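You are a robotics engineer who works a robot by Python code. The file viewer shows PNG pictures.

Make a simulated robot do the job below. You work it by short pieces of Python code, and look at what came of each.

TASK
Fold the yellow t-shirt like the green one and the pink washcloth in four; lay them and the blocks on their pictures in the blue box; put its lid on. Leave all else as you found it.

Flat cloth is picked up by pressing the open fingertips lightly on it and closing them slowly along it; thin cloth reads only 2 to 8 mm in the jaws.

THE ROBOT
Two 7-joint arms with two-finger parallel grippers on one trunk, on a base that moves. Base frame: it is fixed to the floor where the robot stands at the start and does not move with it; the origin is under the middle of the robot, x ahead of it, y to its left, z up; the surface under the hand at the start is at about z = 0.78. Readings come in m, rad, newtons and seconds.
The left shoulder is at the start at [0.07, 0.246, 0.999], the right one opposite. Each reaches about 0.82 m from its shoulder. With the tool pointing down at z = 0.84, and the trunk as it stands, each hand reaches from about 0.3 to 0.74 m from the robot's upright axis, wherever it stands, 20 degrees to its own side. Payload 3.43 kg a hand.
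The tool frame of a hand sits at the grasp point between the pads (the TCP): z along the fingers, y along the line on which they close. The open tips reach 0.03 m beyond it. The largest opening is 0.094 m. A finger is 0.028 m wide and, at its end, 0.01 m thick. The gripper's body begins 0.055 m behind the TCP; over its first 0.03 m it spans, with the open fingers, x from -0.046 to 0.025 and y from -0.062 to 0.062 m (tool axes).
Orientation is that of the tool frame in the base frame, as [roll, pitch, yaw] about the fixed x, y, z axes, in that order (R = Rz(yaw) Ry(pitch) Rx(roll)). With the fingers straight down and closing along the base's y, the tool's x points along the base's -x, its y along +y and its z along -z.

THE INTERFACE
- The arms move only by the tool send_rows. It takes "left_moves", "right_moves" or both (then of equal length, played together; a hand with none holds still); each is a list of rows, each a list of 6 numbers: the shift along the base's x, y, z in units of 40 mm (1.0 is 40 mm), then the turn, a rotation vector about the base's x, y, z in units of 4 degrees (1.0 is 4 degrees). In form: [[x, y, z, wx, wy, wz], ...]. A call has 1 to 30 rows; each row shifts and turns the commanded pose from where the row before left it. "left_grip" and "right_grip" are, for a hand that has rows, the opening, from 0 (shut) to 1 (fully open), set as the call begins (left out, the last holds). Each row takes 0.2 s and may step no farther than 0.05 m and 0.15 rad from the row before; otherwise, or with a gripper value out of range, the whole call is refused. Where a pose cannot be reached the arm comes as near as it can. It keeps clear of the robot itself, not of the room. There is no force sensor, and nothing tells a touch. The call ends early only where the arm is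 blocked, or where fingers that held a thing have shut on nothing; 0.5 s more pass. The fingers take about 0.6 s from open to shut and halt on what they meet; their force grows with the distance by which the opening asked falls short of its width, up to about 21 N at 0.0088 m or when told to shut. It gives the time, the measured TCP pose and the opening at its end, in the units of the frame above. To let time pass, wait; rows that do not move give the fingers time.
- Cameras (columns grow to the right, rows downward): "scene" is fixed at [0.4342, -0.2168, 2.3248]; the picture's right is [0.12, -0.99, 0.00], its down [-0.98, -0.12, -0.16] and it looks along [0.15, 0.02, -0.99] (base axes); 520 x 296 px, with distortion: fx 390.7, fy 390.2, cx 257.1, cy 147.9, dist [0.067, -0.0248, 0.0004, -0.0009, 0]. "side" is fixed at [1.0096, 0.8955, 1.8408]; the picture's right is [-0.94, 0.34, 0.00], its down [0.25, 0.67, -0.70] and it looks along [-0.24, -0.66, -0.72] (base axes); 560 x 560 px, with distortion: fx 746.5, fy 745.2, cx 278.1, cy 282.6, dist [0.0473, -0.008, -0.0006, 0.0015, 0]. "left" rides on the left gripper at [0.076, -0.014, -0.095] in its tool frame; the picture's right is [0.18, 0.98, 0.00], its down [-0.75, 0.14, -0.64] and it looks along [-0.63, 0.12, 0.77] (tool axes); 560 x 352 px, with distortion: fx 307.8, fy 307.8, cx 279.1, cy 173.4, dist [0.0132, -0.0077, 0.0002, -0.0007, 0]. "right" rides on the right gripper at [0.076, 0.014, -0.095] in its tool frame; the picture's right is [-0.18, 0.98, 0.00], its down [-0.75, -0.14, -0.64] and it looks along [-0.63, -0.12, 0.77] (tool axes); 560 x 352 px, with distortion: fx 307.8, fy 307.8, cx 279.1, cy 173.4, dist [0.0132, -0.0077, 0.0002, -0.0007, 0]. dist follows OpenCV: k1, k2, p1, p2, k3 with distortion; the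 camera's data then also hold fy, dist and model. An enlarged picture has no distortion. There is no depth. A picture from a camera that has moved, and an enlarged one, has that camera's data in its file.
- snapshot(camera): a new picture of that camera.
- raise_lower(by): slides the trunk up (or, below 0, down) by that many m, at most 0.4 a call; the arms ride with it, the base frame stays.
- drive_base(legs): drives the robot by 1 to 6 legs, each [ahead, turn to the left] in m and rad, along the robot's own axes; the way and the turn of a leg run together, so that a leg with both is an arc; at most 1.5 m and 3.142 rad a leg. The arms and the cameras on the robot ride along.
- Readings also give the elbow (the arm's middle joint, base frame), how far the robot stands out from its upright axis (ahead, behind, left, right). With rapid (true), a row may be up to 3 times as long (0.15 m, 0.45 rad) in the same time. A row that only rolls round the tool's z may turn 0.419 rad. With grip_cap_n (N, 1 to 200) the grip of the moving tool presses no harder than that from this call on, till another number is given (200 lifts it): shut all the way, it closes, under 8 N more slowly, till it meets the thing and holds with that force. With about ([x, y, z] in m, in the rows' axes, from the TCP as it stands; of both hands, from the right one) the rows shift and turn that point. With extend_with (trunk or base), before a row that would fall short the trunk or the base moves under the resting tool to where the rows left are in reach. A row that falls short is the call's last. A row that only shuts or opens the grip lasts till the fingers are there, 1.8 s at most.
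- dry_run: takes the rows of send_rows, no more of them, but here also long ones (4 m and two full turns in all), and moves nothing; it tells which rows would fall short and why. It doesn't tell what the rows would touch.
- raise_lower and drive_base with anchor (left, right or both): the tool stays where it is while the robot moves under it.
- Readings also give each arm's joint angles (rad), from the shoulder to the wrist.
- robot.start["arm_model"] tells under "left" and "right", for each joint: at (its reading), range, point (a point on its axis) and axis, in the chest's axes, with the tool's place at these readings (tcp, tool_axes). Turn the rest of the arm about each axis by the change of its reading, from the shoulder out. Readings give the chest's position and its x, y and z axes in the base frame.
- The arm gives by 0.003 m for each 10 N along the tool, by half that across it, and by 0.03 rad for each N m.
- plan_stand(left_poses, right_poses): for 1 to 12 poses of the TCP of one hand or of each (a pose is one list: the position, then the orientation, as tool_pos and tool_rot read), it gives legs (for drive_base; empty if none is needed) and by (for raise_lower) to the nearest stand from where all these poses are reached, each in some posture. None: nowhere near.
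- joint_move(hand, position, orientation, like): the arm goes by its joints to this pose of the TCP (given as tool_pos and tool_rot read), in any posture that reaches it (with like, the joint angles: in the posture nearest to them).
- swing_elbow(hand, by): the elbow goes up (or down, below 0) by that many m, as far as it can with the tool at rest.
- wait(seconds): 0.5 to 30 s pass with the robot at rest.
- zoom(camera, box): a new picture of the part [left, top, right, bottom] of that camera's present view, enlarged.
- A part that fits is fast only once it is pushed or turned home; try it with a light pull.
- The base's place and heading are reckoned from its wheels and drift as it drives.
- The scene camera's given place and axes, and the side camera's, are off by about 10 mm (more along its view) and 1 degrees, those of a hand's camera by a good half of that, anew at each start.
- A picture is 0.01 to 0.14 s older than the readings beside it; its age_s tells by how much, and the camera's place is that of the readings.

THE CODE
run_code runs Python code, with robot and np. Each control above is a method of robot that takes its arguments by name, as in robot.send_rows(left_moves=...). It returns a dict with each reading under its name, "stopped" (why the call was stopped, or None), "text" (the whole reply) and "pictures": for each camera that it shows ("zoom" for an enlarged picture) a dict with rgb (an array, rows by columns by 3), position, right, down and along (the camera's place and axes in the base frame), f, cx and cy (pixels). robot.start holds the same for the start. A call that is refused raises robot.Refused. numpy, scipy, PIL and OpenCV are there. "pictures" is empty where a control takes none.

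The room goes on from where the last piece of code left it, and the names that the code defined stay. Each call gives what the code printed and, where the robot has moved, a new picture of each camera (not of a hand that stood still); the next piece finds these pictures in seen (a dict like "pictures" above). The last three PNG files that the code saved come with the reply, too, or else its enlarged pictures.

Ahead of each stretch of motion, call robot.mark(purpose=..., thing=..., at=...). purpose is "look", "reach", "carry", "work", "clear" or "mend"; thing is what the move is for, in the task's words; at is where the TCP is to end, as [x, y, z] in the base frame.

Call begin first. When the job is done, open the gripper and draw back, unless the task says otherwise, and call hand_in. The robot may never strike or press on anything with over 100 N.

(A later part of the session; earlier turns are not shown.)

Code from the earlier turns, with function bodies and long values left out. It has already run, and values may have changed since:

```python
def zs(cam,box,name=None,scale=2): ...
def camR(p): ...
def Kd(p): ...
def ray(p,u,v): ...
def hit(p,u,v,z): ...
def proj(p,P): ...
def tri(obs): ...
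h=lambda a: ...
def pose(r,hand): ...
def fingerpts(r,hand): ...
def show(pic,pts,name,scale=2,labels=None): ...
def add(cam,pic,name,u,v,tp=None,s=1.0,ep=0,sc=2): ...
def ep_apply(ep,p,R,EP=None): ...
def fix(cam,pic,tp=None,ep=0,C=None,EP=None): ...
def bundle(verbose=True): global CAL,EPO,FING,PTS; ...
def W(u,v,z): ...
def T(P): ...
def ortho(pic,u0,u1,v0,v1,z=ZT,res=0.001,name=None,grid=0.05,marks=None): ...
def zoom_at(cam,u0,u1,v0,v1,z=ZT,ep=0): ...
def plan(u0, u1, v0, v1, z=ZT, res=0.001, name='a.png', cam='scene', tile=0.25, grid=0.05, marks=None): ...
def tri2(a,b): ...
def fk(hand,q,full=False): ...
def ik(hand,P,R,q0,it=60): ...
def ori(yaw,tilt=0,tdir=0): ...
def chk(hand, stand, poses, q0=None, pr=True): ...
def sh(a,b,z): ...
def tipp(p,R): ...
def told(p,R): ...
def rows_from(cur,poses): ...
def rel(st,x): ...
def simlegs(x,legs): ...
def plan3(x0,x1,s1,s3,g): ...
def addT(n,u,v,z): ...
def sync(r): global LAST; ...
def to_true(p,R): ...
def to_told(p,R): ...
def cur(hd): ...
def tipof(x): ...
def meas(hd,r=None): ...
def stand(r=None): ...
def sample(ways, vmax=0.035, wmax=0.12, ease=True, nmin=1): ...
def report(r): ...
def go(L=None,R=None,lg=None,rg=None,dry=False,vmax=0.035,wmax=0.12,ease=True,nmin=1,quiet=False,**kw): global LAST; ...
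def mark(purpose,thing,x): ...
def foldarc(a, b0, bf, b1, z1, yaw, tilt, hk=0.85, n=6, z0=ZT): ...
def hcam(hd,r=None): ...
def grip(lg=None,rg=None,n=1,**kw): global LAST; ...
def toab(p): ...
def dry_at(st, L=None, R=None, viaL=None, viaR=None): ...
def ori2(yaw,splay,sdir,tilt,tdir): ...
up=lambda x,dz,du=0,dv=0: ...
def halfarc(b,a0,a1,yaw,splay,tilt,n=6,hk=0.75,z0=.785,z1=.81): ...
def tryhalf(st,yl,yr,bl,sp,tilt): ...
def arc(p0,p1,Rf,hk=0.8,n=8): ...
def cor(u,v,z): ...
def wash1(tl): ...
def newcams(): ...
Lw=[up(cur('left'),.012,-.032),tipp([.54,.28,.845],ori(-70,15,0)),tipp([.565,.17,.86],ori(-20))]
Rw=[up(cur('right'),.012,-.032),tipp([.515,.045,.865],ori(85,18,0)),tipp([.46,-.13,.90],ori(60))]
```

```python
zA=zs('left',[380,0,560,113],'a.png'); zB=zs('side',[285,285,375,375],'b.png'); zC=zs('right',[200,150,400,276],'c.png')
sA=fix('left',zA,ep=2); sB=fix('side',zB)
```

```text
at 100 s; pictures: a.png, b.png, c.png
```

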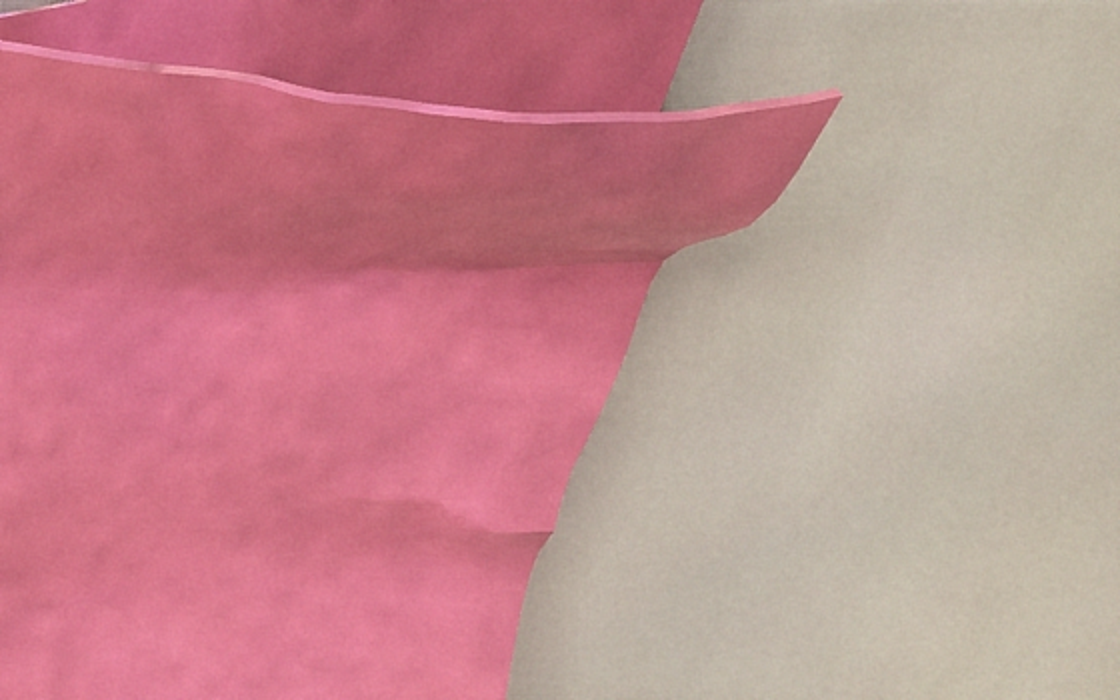

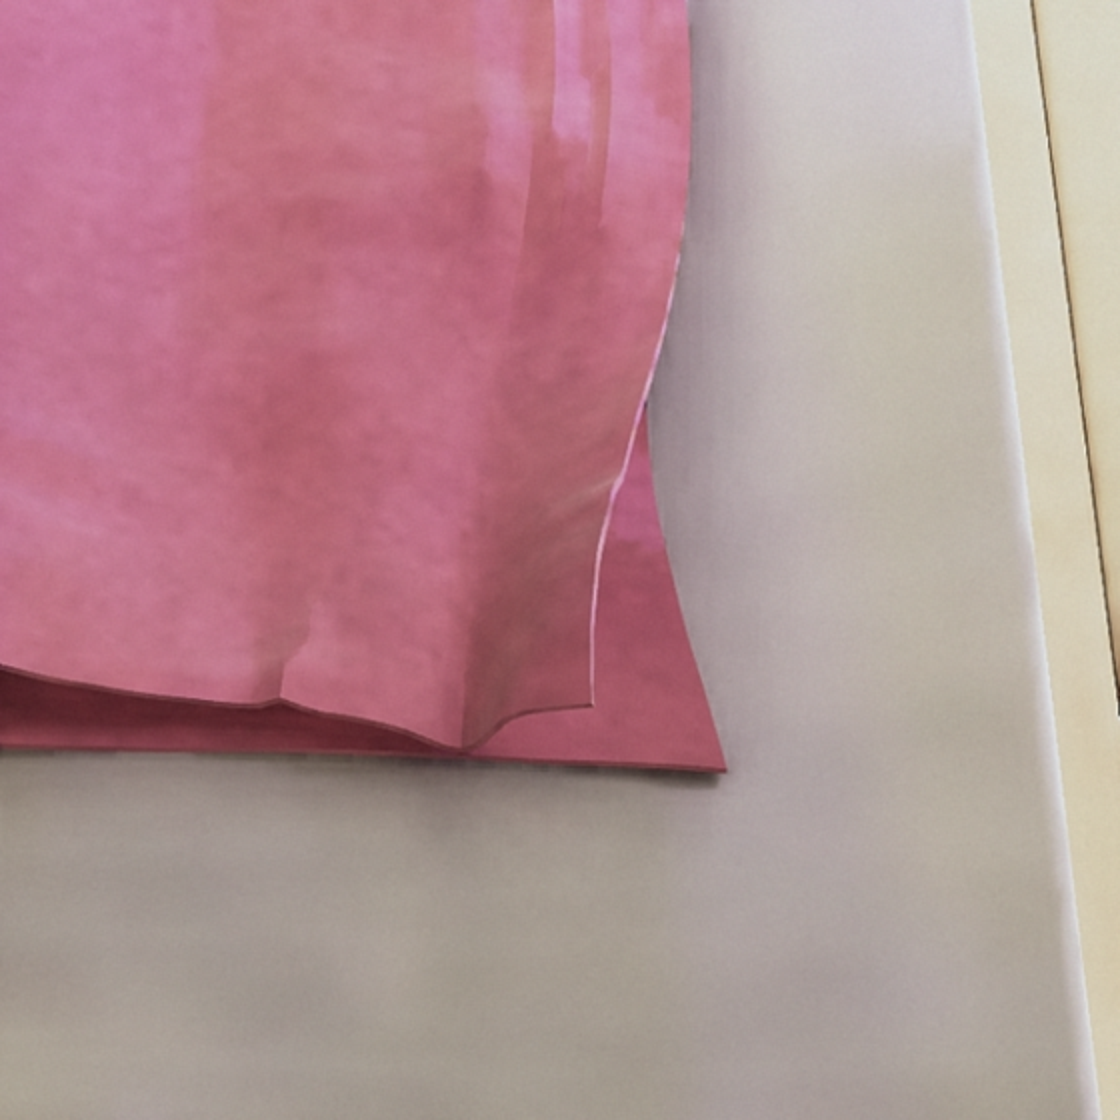

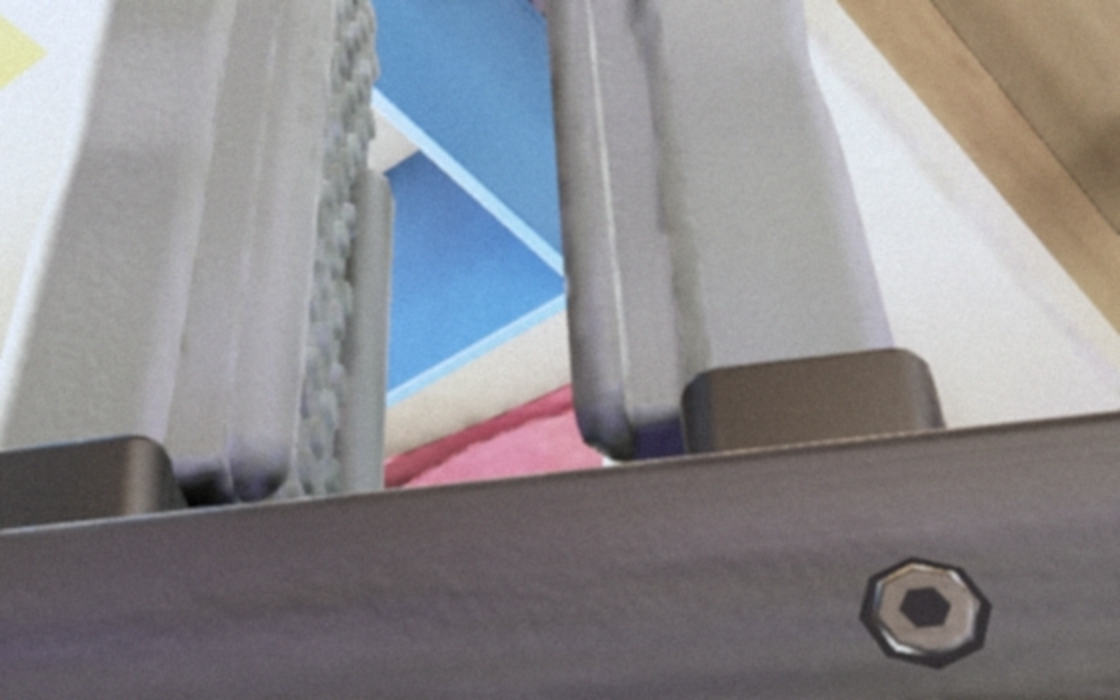

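```python
Lg=tipp([.588,.0645,.7798],ori(-2.6))
mark('reach','pink washcloth',Lg)
r=go(L=[up(Lg,.028,-.002,.008),Lg],lg=0.035,vmax=0.022)
zs('left',[150,20,400,240],'a.png')
r=grip(lg=0,grip_cap_n=7.5)
zs('left',[150,20,400,240],'b.png')
o=plan(0.47,0.72,0.0,0.36,z=0.784,res=0.00035,name='c.png',tile=0.2,cam='side')
```

```text
left tip [0.5878 0.0642 0.7824] err mm [-0.3 -0.3  2.6] rot err 0.1 w 0.0343 q [ 2.09 -0.22  0.93  1.24 -0.39 -1.35  1.41]
right tip [ 0.4594 -0.1296  0.9006] err mm [-0.7  0.4  0.6] rot err 0.2 w 0.02 q [ 1.8   1.48  1.76  2.33 -0.38 -2.36  0.75]
t 102.4 chest z 0.9987 stopped: None
left tip [0.5876 0.0636 0.7824] err mm [-0.4 -0.7  2.6] rot err 0.4 w 0.0027 q [ 2.09 -0.22  0.93  1.25 -0.38 -1.34  1.41]
right tip [ 0.4595 -0.1298  0.9004] err mm [-0.5  0.1  0.4] rot err 0.2 w 0.02 q [ 1.8   1.48  1.76  2.33 -0.38 -2.36  0.75]
t 105.1 chest z 0.9986 stopped: None
at 105 s; pictures: scene, left, side, a.png, b.png, c.png
```

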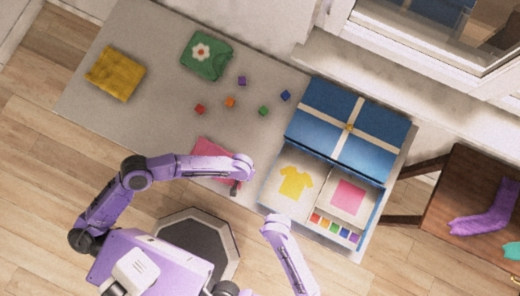

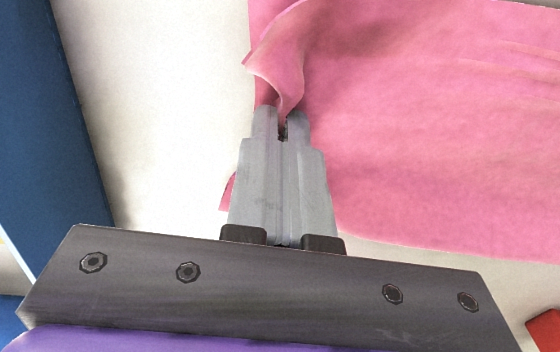

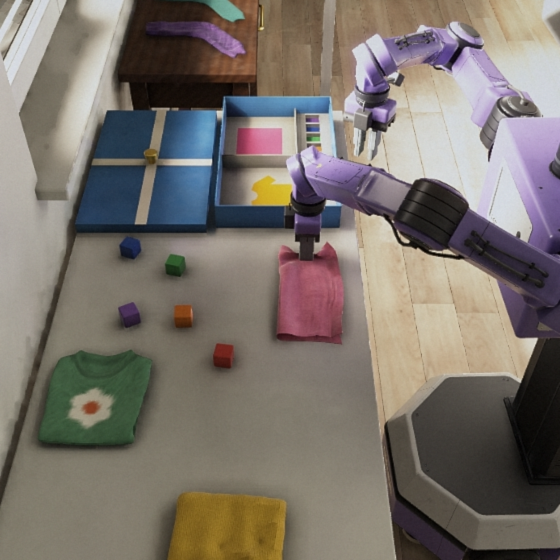

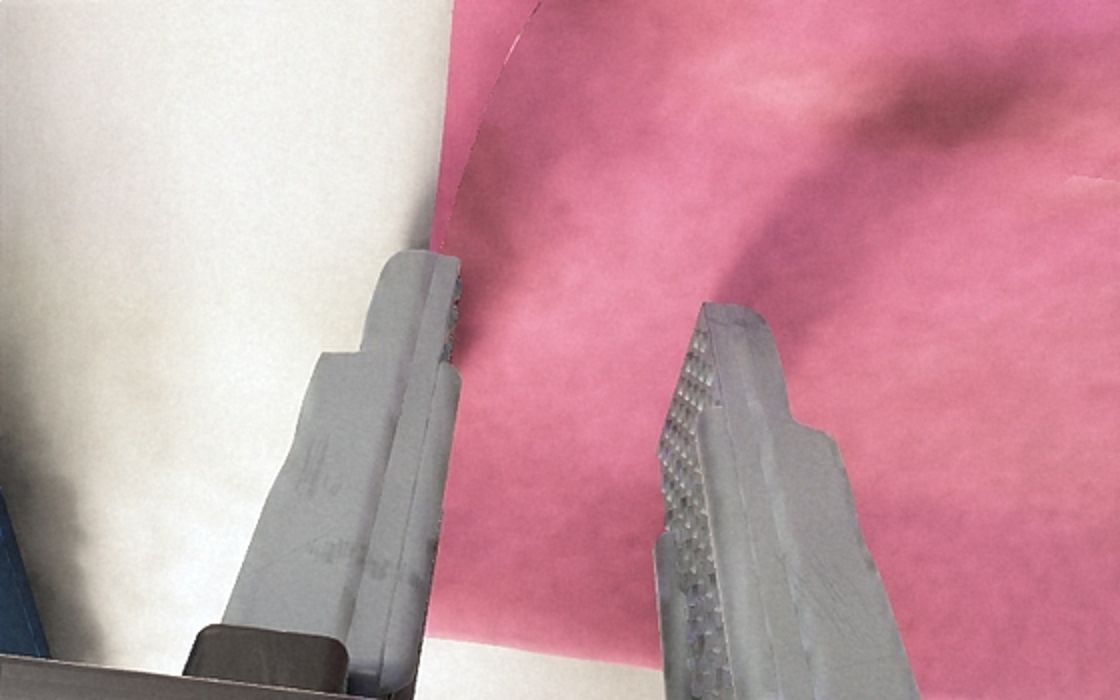

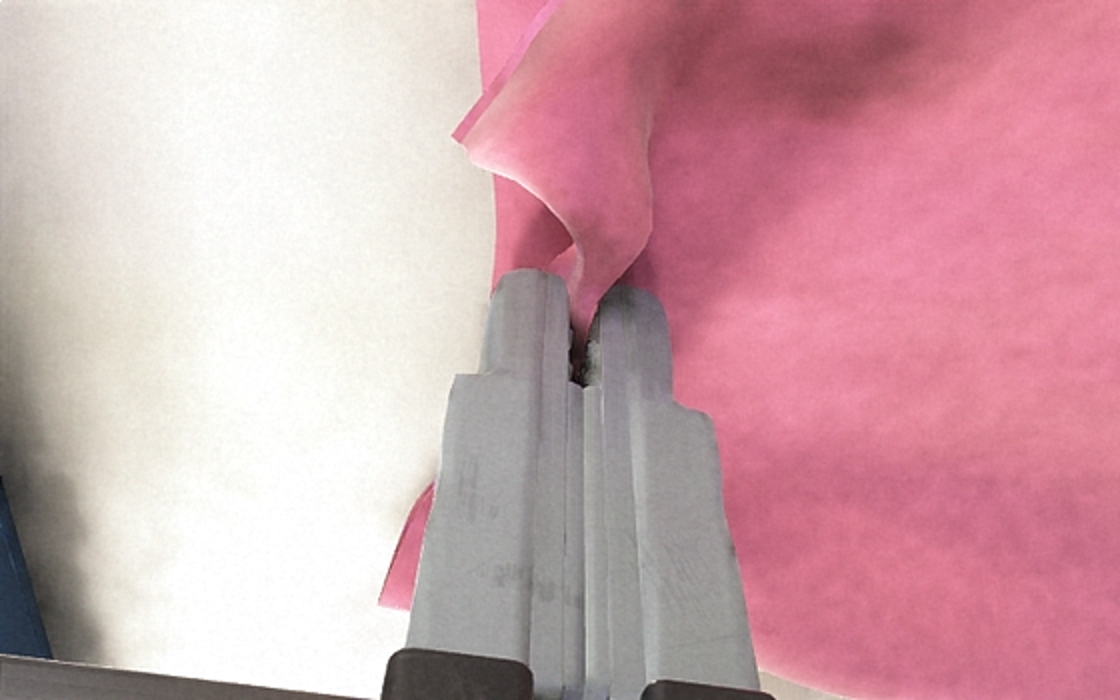

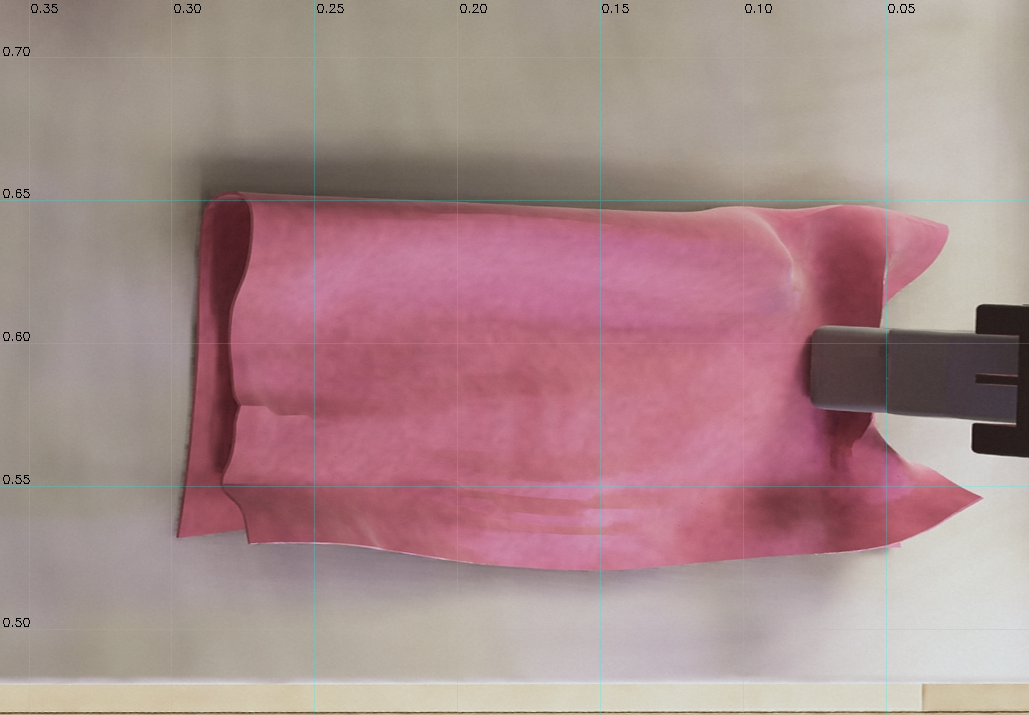

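```python
mark('work','pink washcloth',tipp([.589,.067,.807],ori(-2.6)))
r=go(L=[tipp([.588,.068,.807],ori(-2.6))],vmax=0.012,grip_cap_n=200)
zs('left',[150,0,400,240],'a.png'); zs('side',[255,215,355,315],'b.png'); zs('right',[200,150,400,276],'c.png');
```

```text
left tip [0.5879 0.0674 0.8072] err mm [-0.1 -0.5  0.2] rot err 0.3 w 0.0027 q [ 2.14 -0.2   0.95  1.26 -0.34 -1.39  1.41]
right tip [ 0.4601 -0.1299  0.9001] err mm [-0.   0.1  0.1] rot err 0.2 w 0.02 q [ 1.8   1.48  1.76  2.33 -0.38 -2.36  0.75]
t 106.3 chest z 0.9986 stopped: None
at 106 s; pictures: scene, left, side, a.png, b.png, c.png
```

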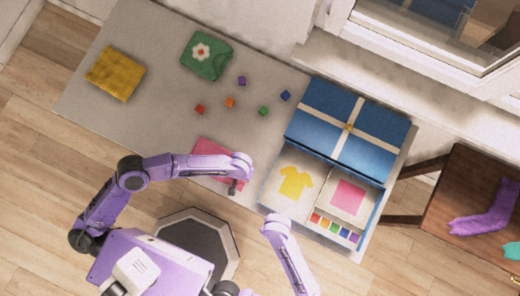

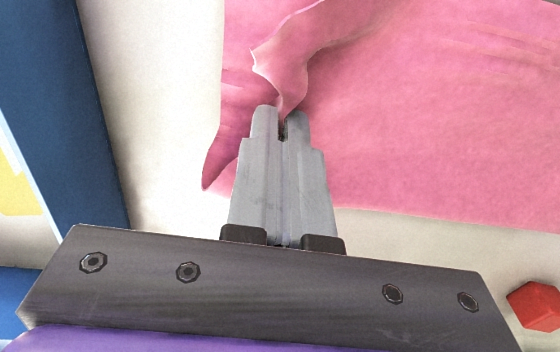

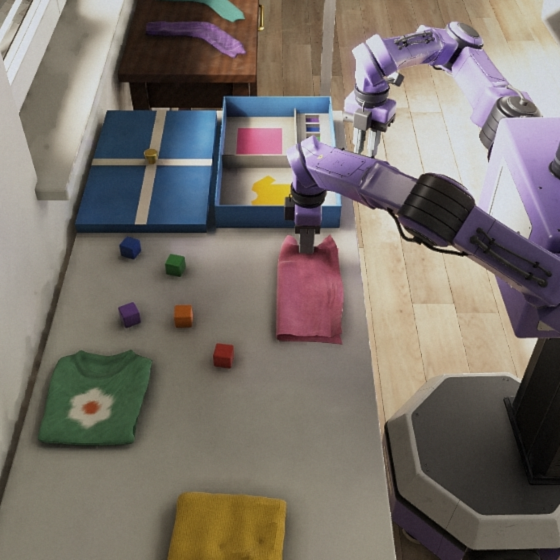

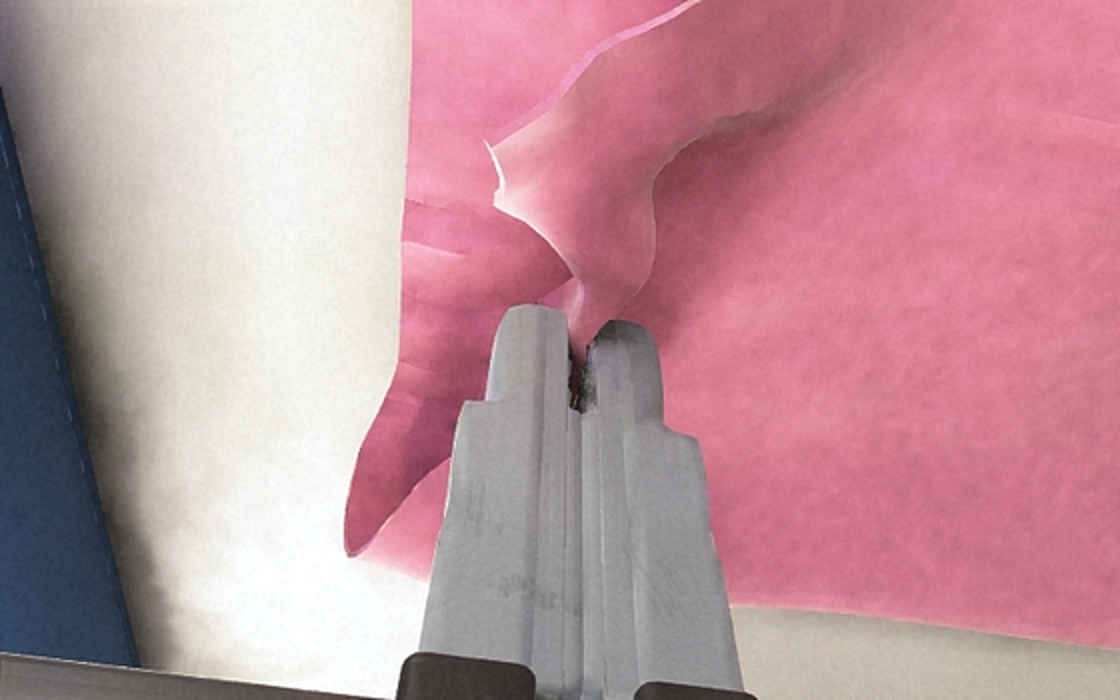

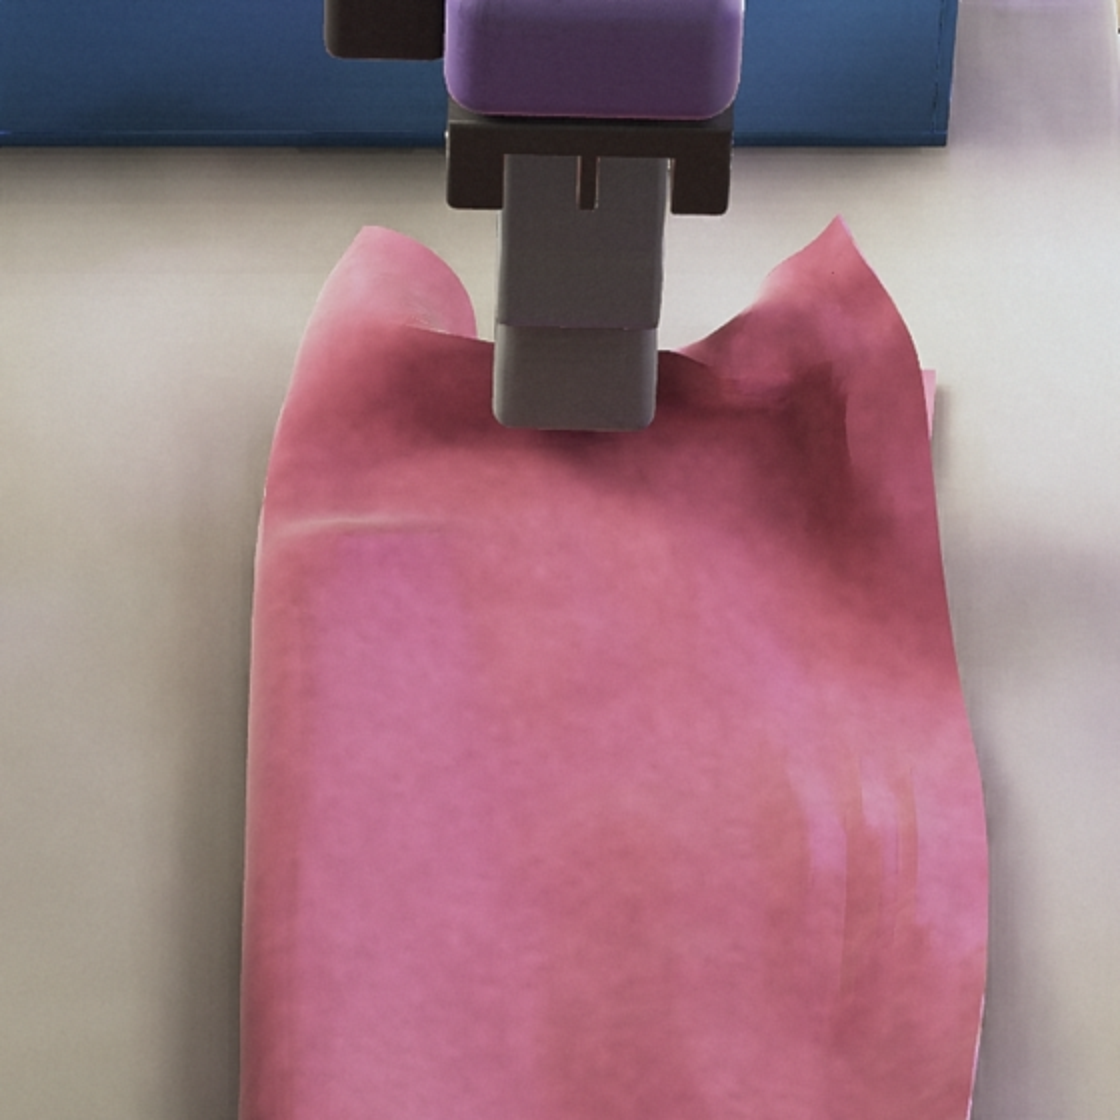

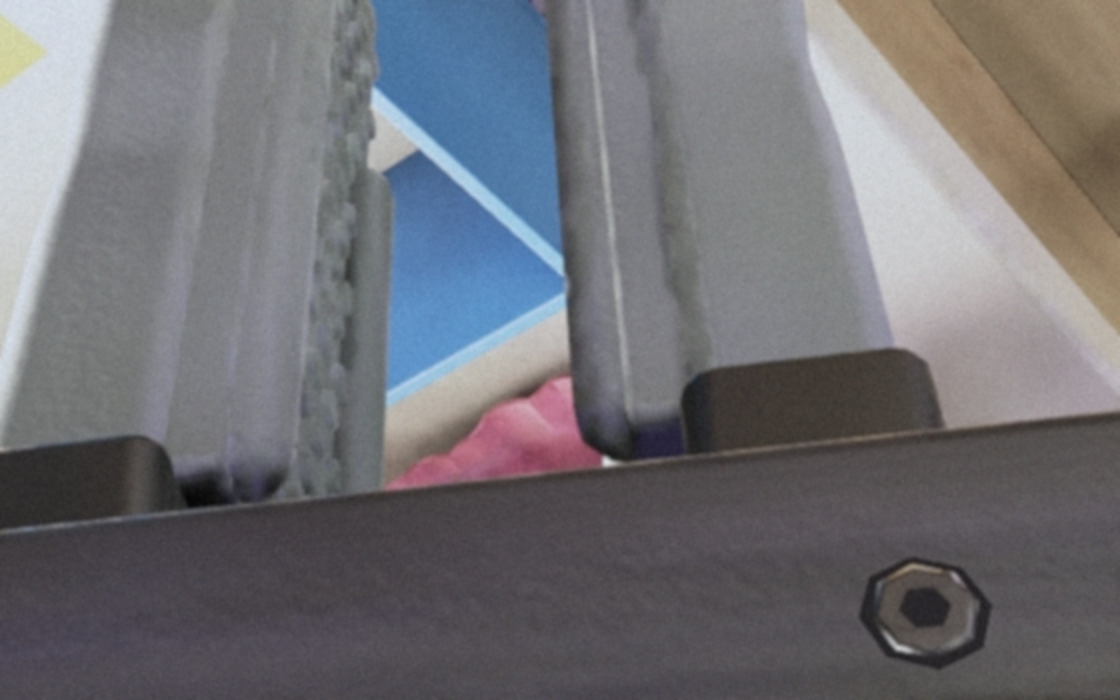

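```python
mark('mend','pink washcloth',tipp([.588,.062,.80],ori(-2.6)))
r=go(L=[tipp([.588,.070,.789],ori(-2.6))],vmax=0.012,quiet=True)
r=go(L=[tipp([.588,.062,.797],ori(-2.6,3,90))],lg=0.046,vmax=0.005)
zs('left',[150,0,400,240],'a.png'); zs('side',[255,215,355,315],'b.png')
pL=hcam('left'); ortho(pL,0.5,0.68,0.0,0.16,z=0.782,res=0.0002,name='c.png',grid=0.01);
```

```text
left tip [0.5875 0.0613 0.7969] err mm [-0.5 -0.6 -0.1] rot err 0.3 w 0.0462 q [ 2.13 -0.27  0.92  1.19 -0.31 -1.43  1.43]
right tip [ 0.4601 -0.13    0.9   ] err mm [ 0. -0. -0.] rot err 0.2 w 0.02 q [ 1.8   1.48  1.76  2.33 -0.38 -2.36  0.75]
t 108.6 chest z 0.9986 stopped: None
at 109 s; pictures: scene, left, side, a.png, b.png, c.png
```

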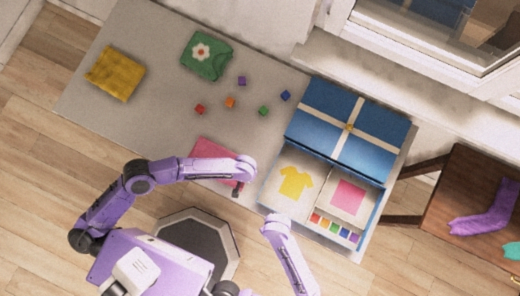

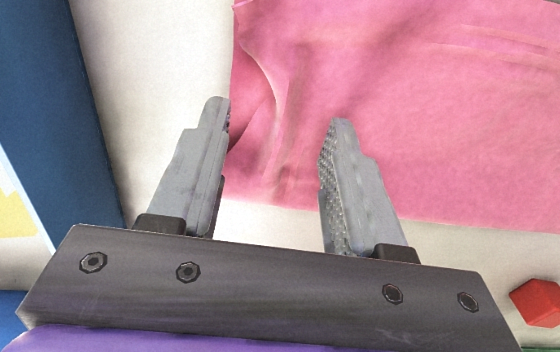

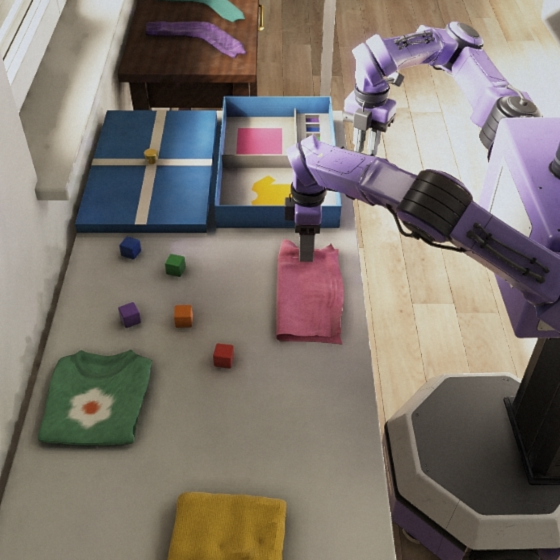

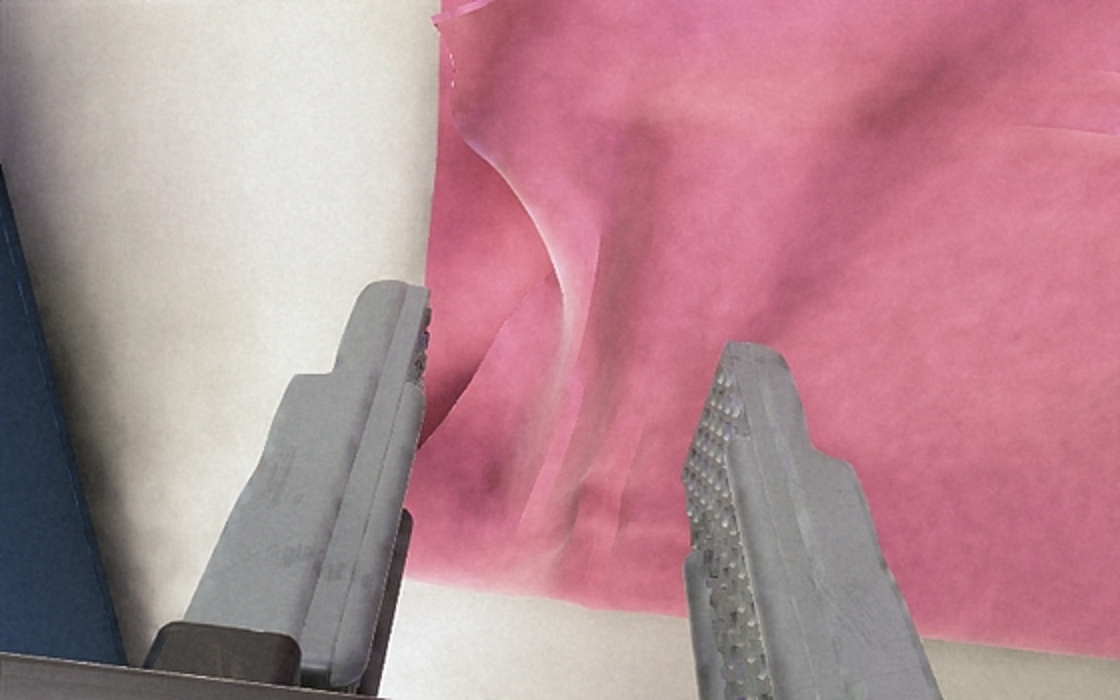

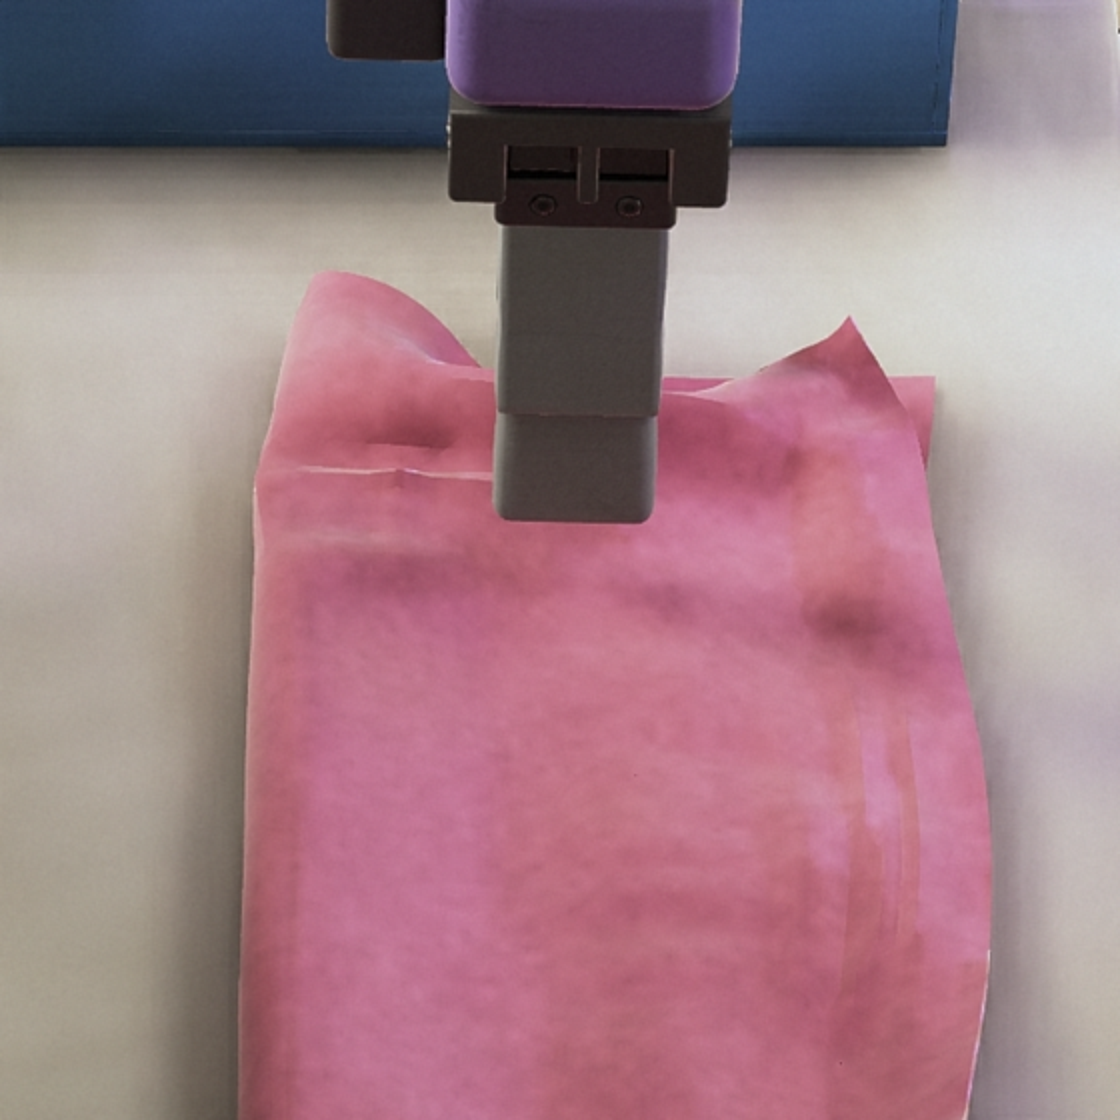

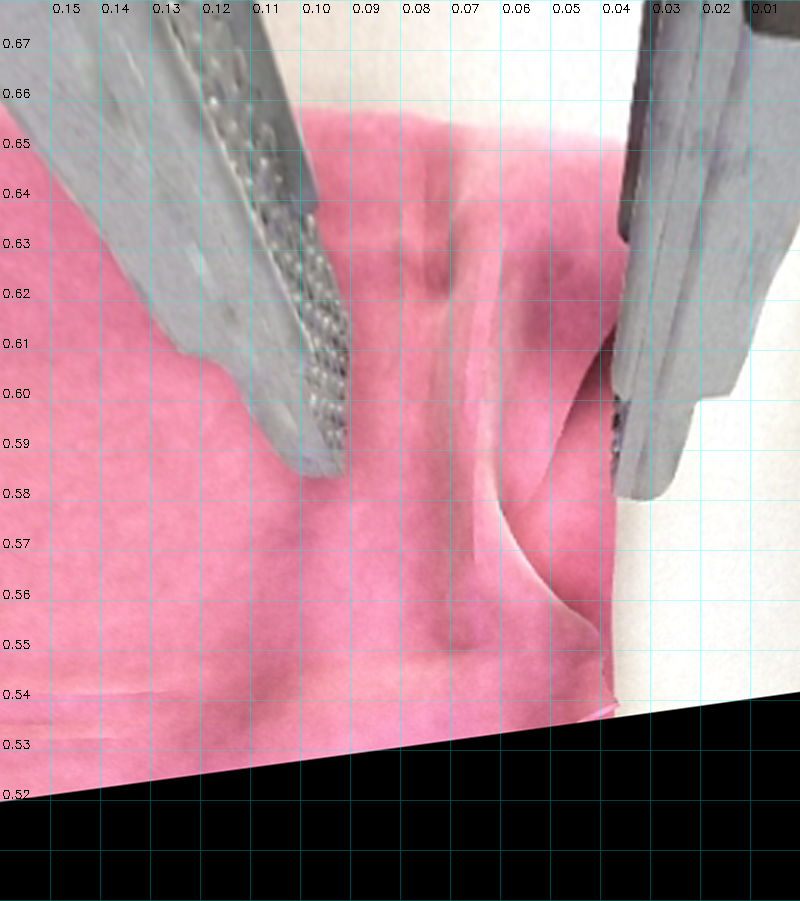

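```python
Lg=tipp([.588,.0575,.7792],ori(-1.5,2.2,90))
mark('mend','pink washcloth',Lg)
r=go(L=[up(Lg,.010),Lg],vmax=0.007)
zs('left',[150,0,400,240],'a.png')
Le=tipp([.588,.0755,.7795],ori(-1.5,4.5,90))
r=go(L=[Le],lg=0,nmin=9,ease=False,grip_cap_n=7.5)
zs('left',[150,0,400,240],'b.png'); zs('side',[255,215,355,315],'c.png');
```

```text
left tip [0.5878 0.0572 0.7812] err mm [-0.4 -0.3  2. ] rot err 0.3 w 0.0462 q [ 2.09 -0.28  0.92  1.18 -0.36 -1.4   1.46]
right tip [ 0.4601 -0.13    0.9001] err mm [ 0.  -0.   0.1] rot err 0.2 w 0.02 q [ 1.8   1.48  1.76  2.33 -0.38 -2.36  0.75]
t 109.8 chest z 0.9986 stopped: None
left tip [0.5875 0.0733 0.7814] err mm [-0.6 -2.   1.9] rot err 0.4 w 0.0213 q [ 2.11 -0.26  0.9   1.22 -0.35 -1.41  1.46]
right tip [ 0.4597 -0.1305  0.9   ] err mm [-0.4 -0.6 -0. ] rot err 0.2 w 0.02 q [ 1.8   1.48  1.76  2.33 -0.38 -2.36  0.75]
t 112.2 chest z 0.9985 stopped: None
at 113 s; pictures: scene, left, side, a.png, b.png, c.png
```

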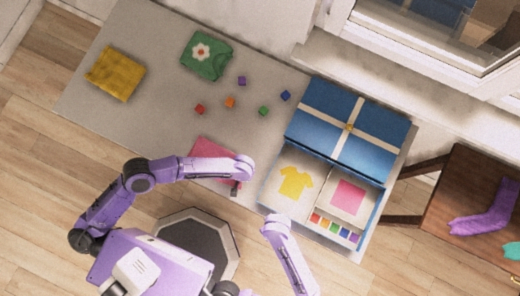

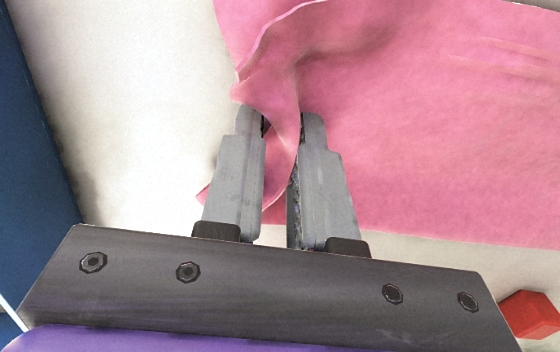

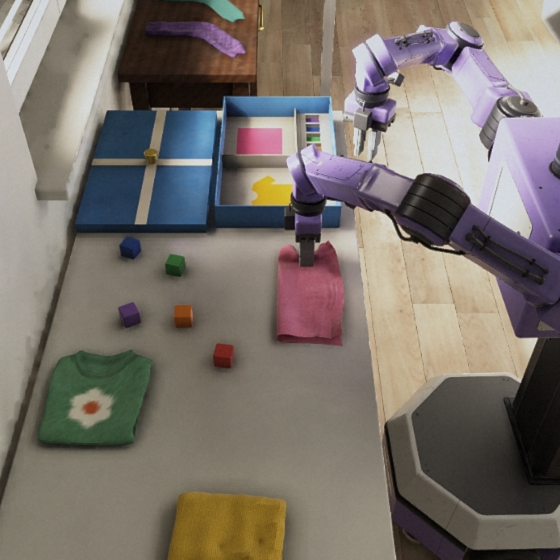

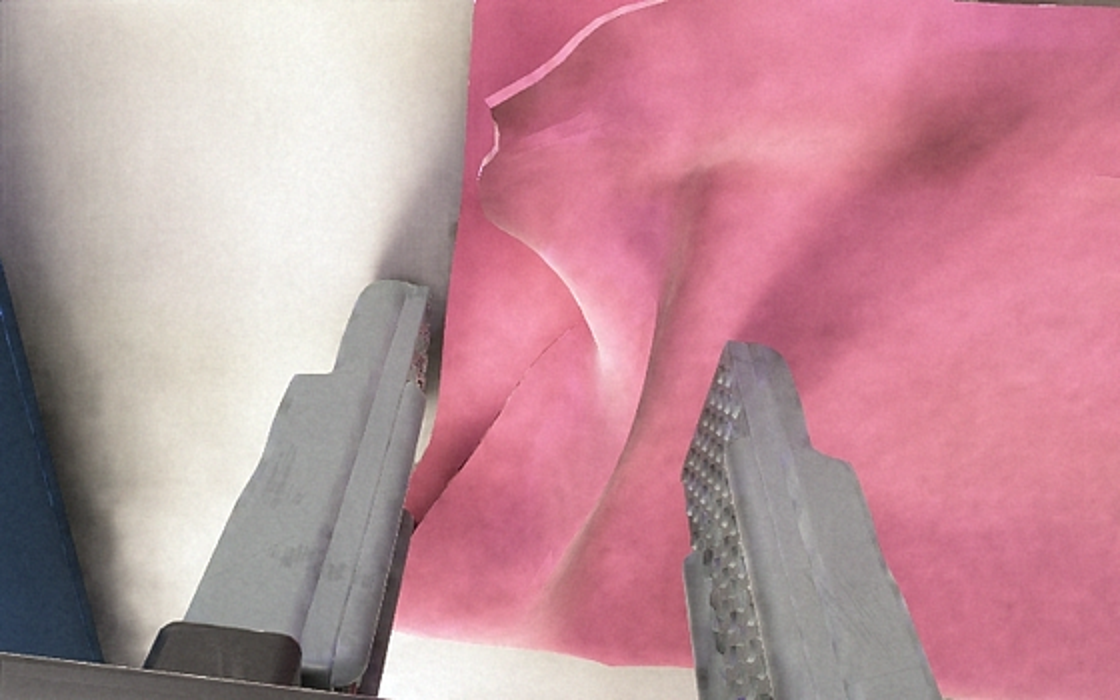

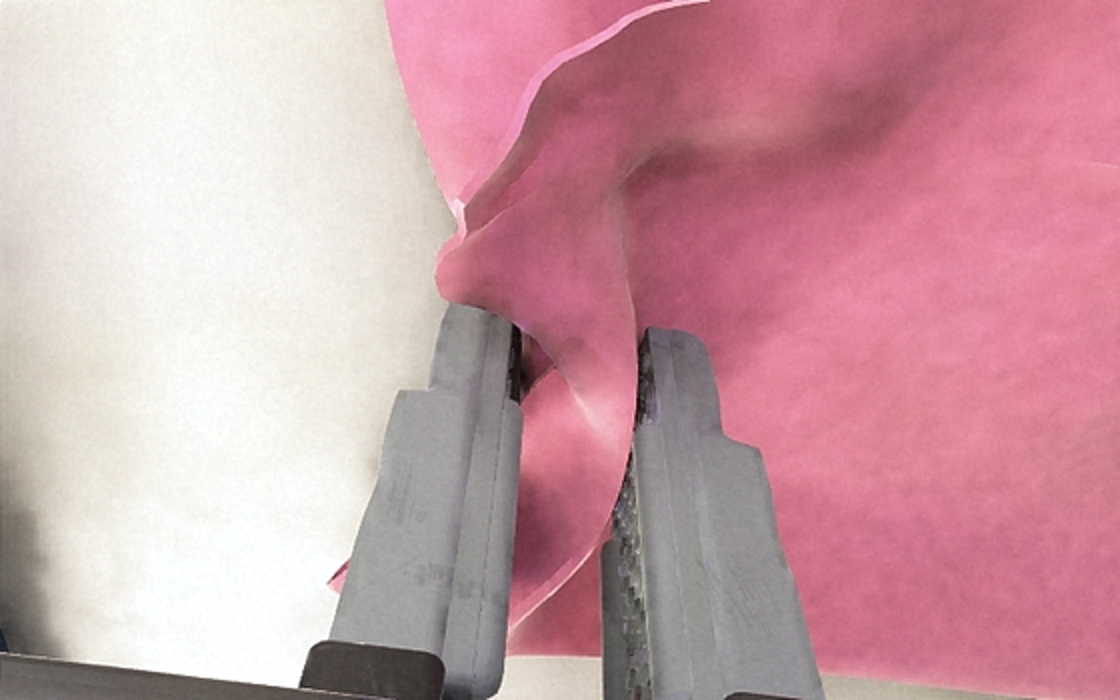

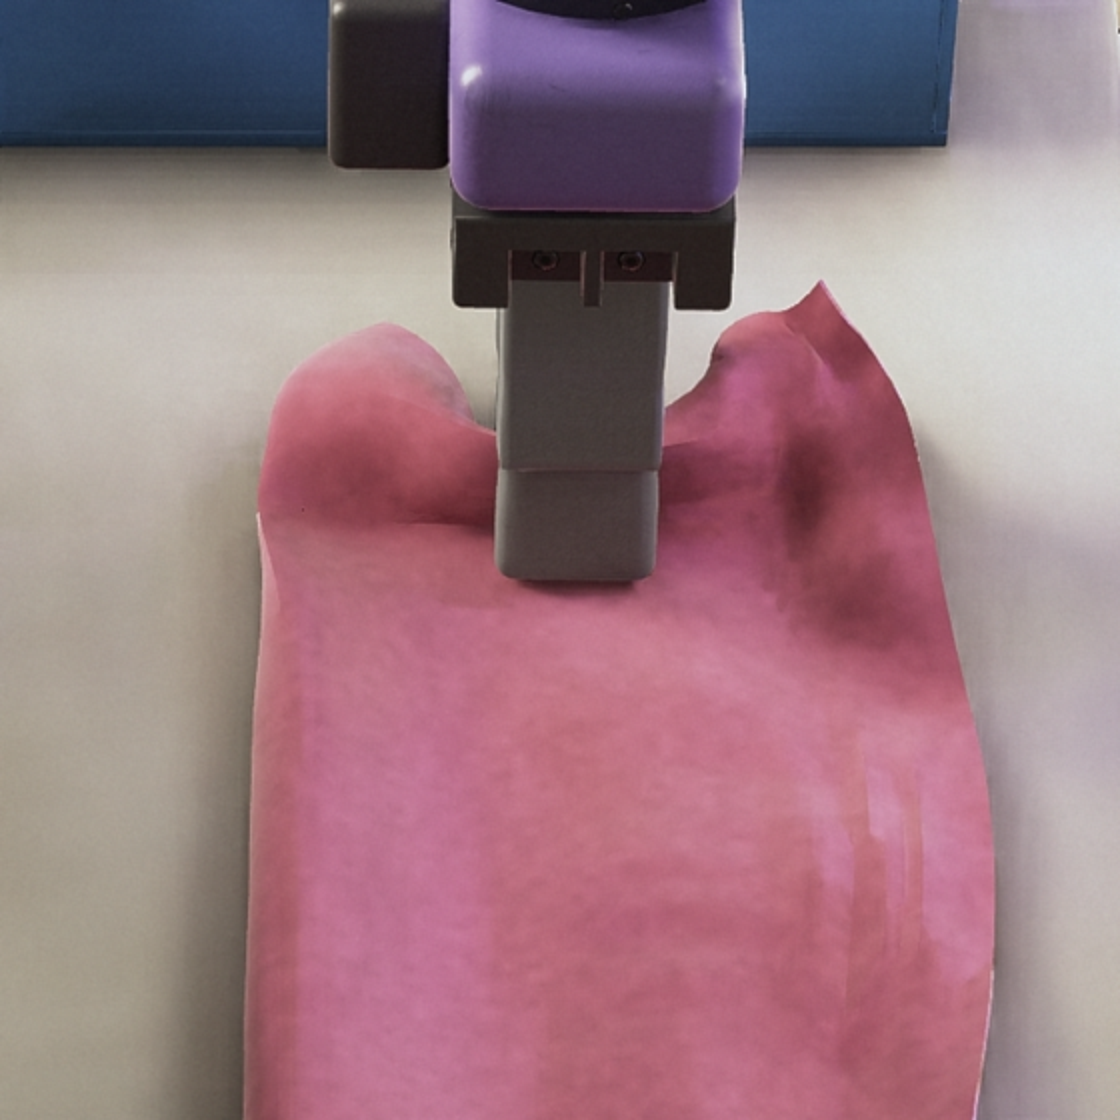

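```python
r=grip(lg=0,grip_cap_n=7.5)
zs('left',[150,0,400,240],'b.png');
o=plan(0.47,0.72,0.0,0.36,z=0.7825,res=0.00035,name='c.png',tile=0.2,cam='side')
```

```text
left tip [0.5879 0.0758 0.7812] err mm [-0.1  0.2  1.7] rot err 0.3 w 0.013 q [ 2.11 -0.26  0.9   1.22 -0.35 -1.42  1.46]
right tip [ 0.4598 -0.1297  0.9002] err mm [-0.3  0.3  0.2] rot err 0.2 w 0.02 q [ 1.8   1.48  1.76  2.33 -0.38 -2.36  0.75]
t 113.3 chest z 0.9985 stopped: None
at 113 s; pictures: scene, left, side, b.png, c.png
```

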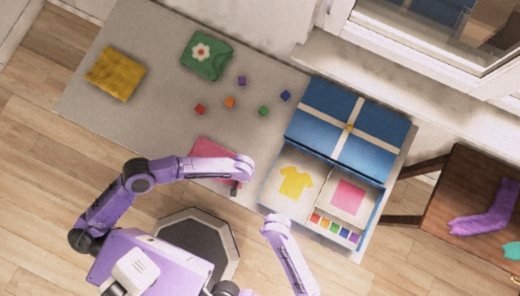

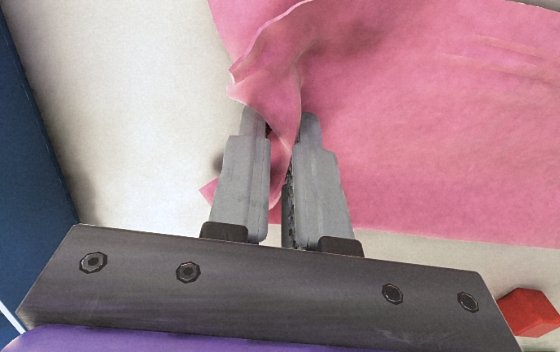

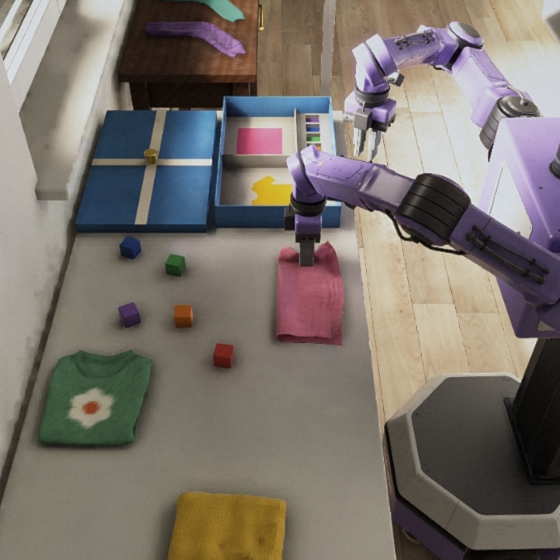

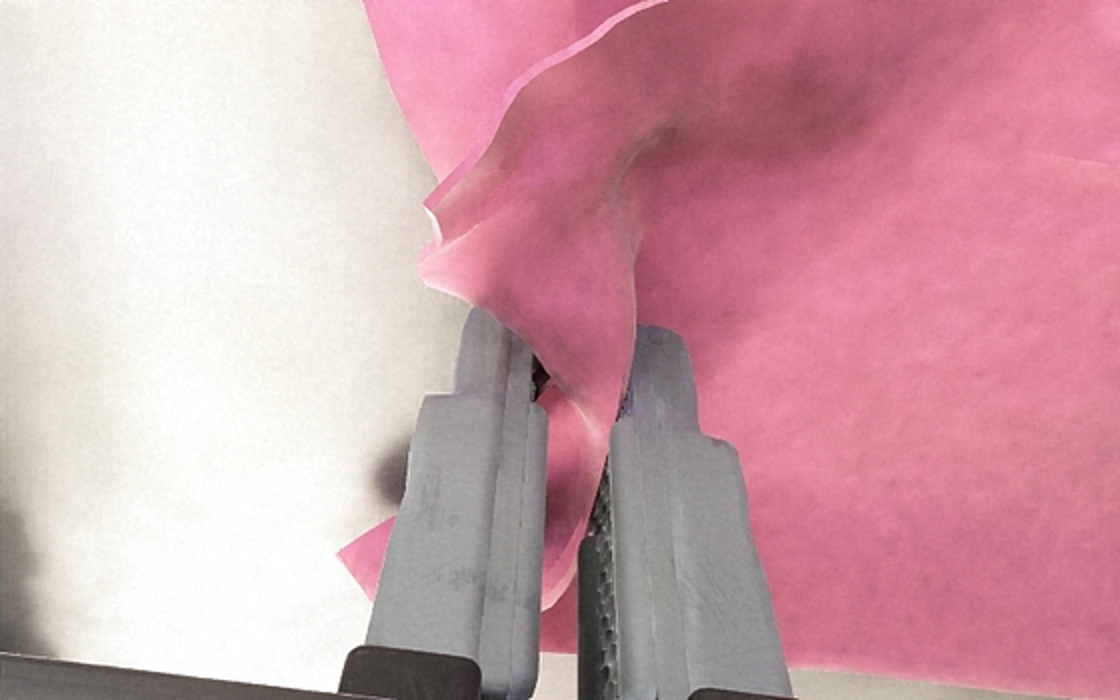

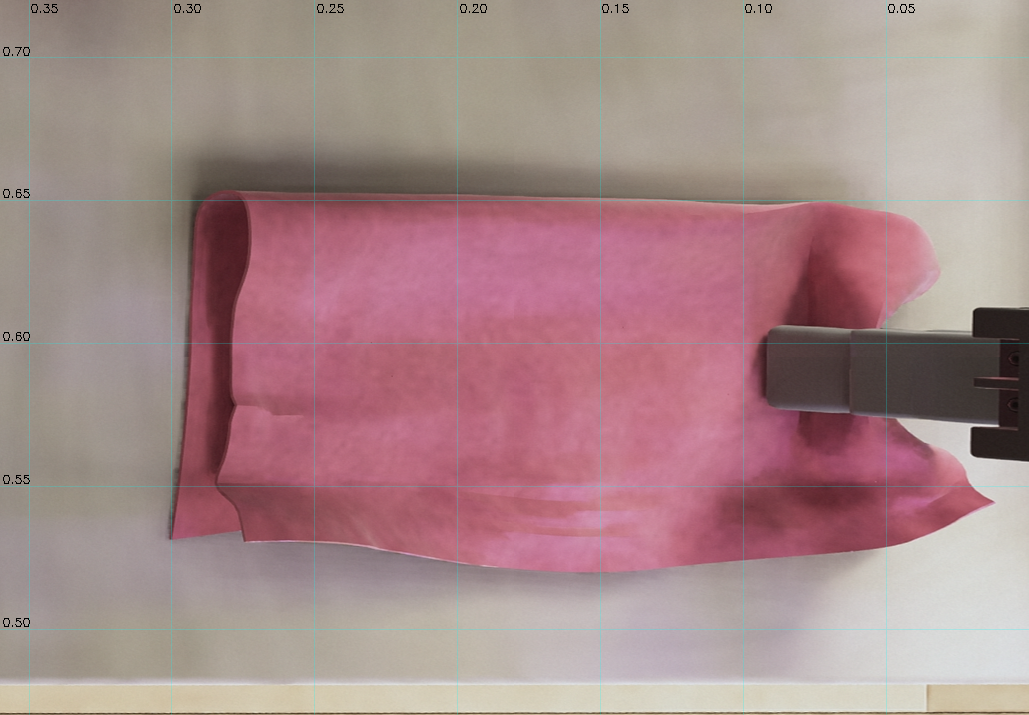

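```python
r=grip(lg=0,n=3,grip_cap_n=12)
zs('left',[150,0,400,240],'b.png');
```

```text
left tip [0.588  0.0759 0.7813] err mm [-0.2  0.4  1.8] rot err 0.4 w 0.0122 q [ 2.11 -0.26  0.9   1.23 -0.35 -1.41  1.46]
right tip [ 0.4598 -0.1299  0.9002] err mm [-0.2  0.1  0.2] rot err 0.2 w 0.02 q [ 1.8   1.48  1.76  2.33 -0.38 -2.36  0.75]
t 114.0 chest z 0.9985 stopped: None
at 114 s; pictures: scene, side, b.png
```

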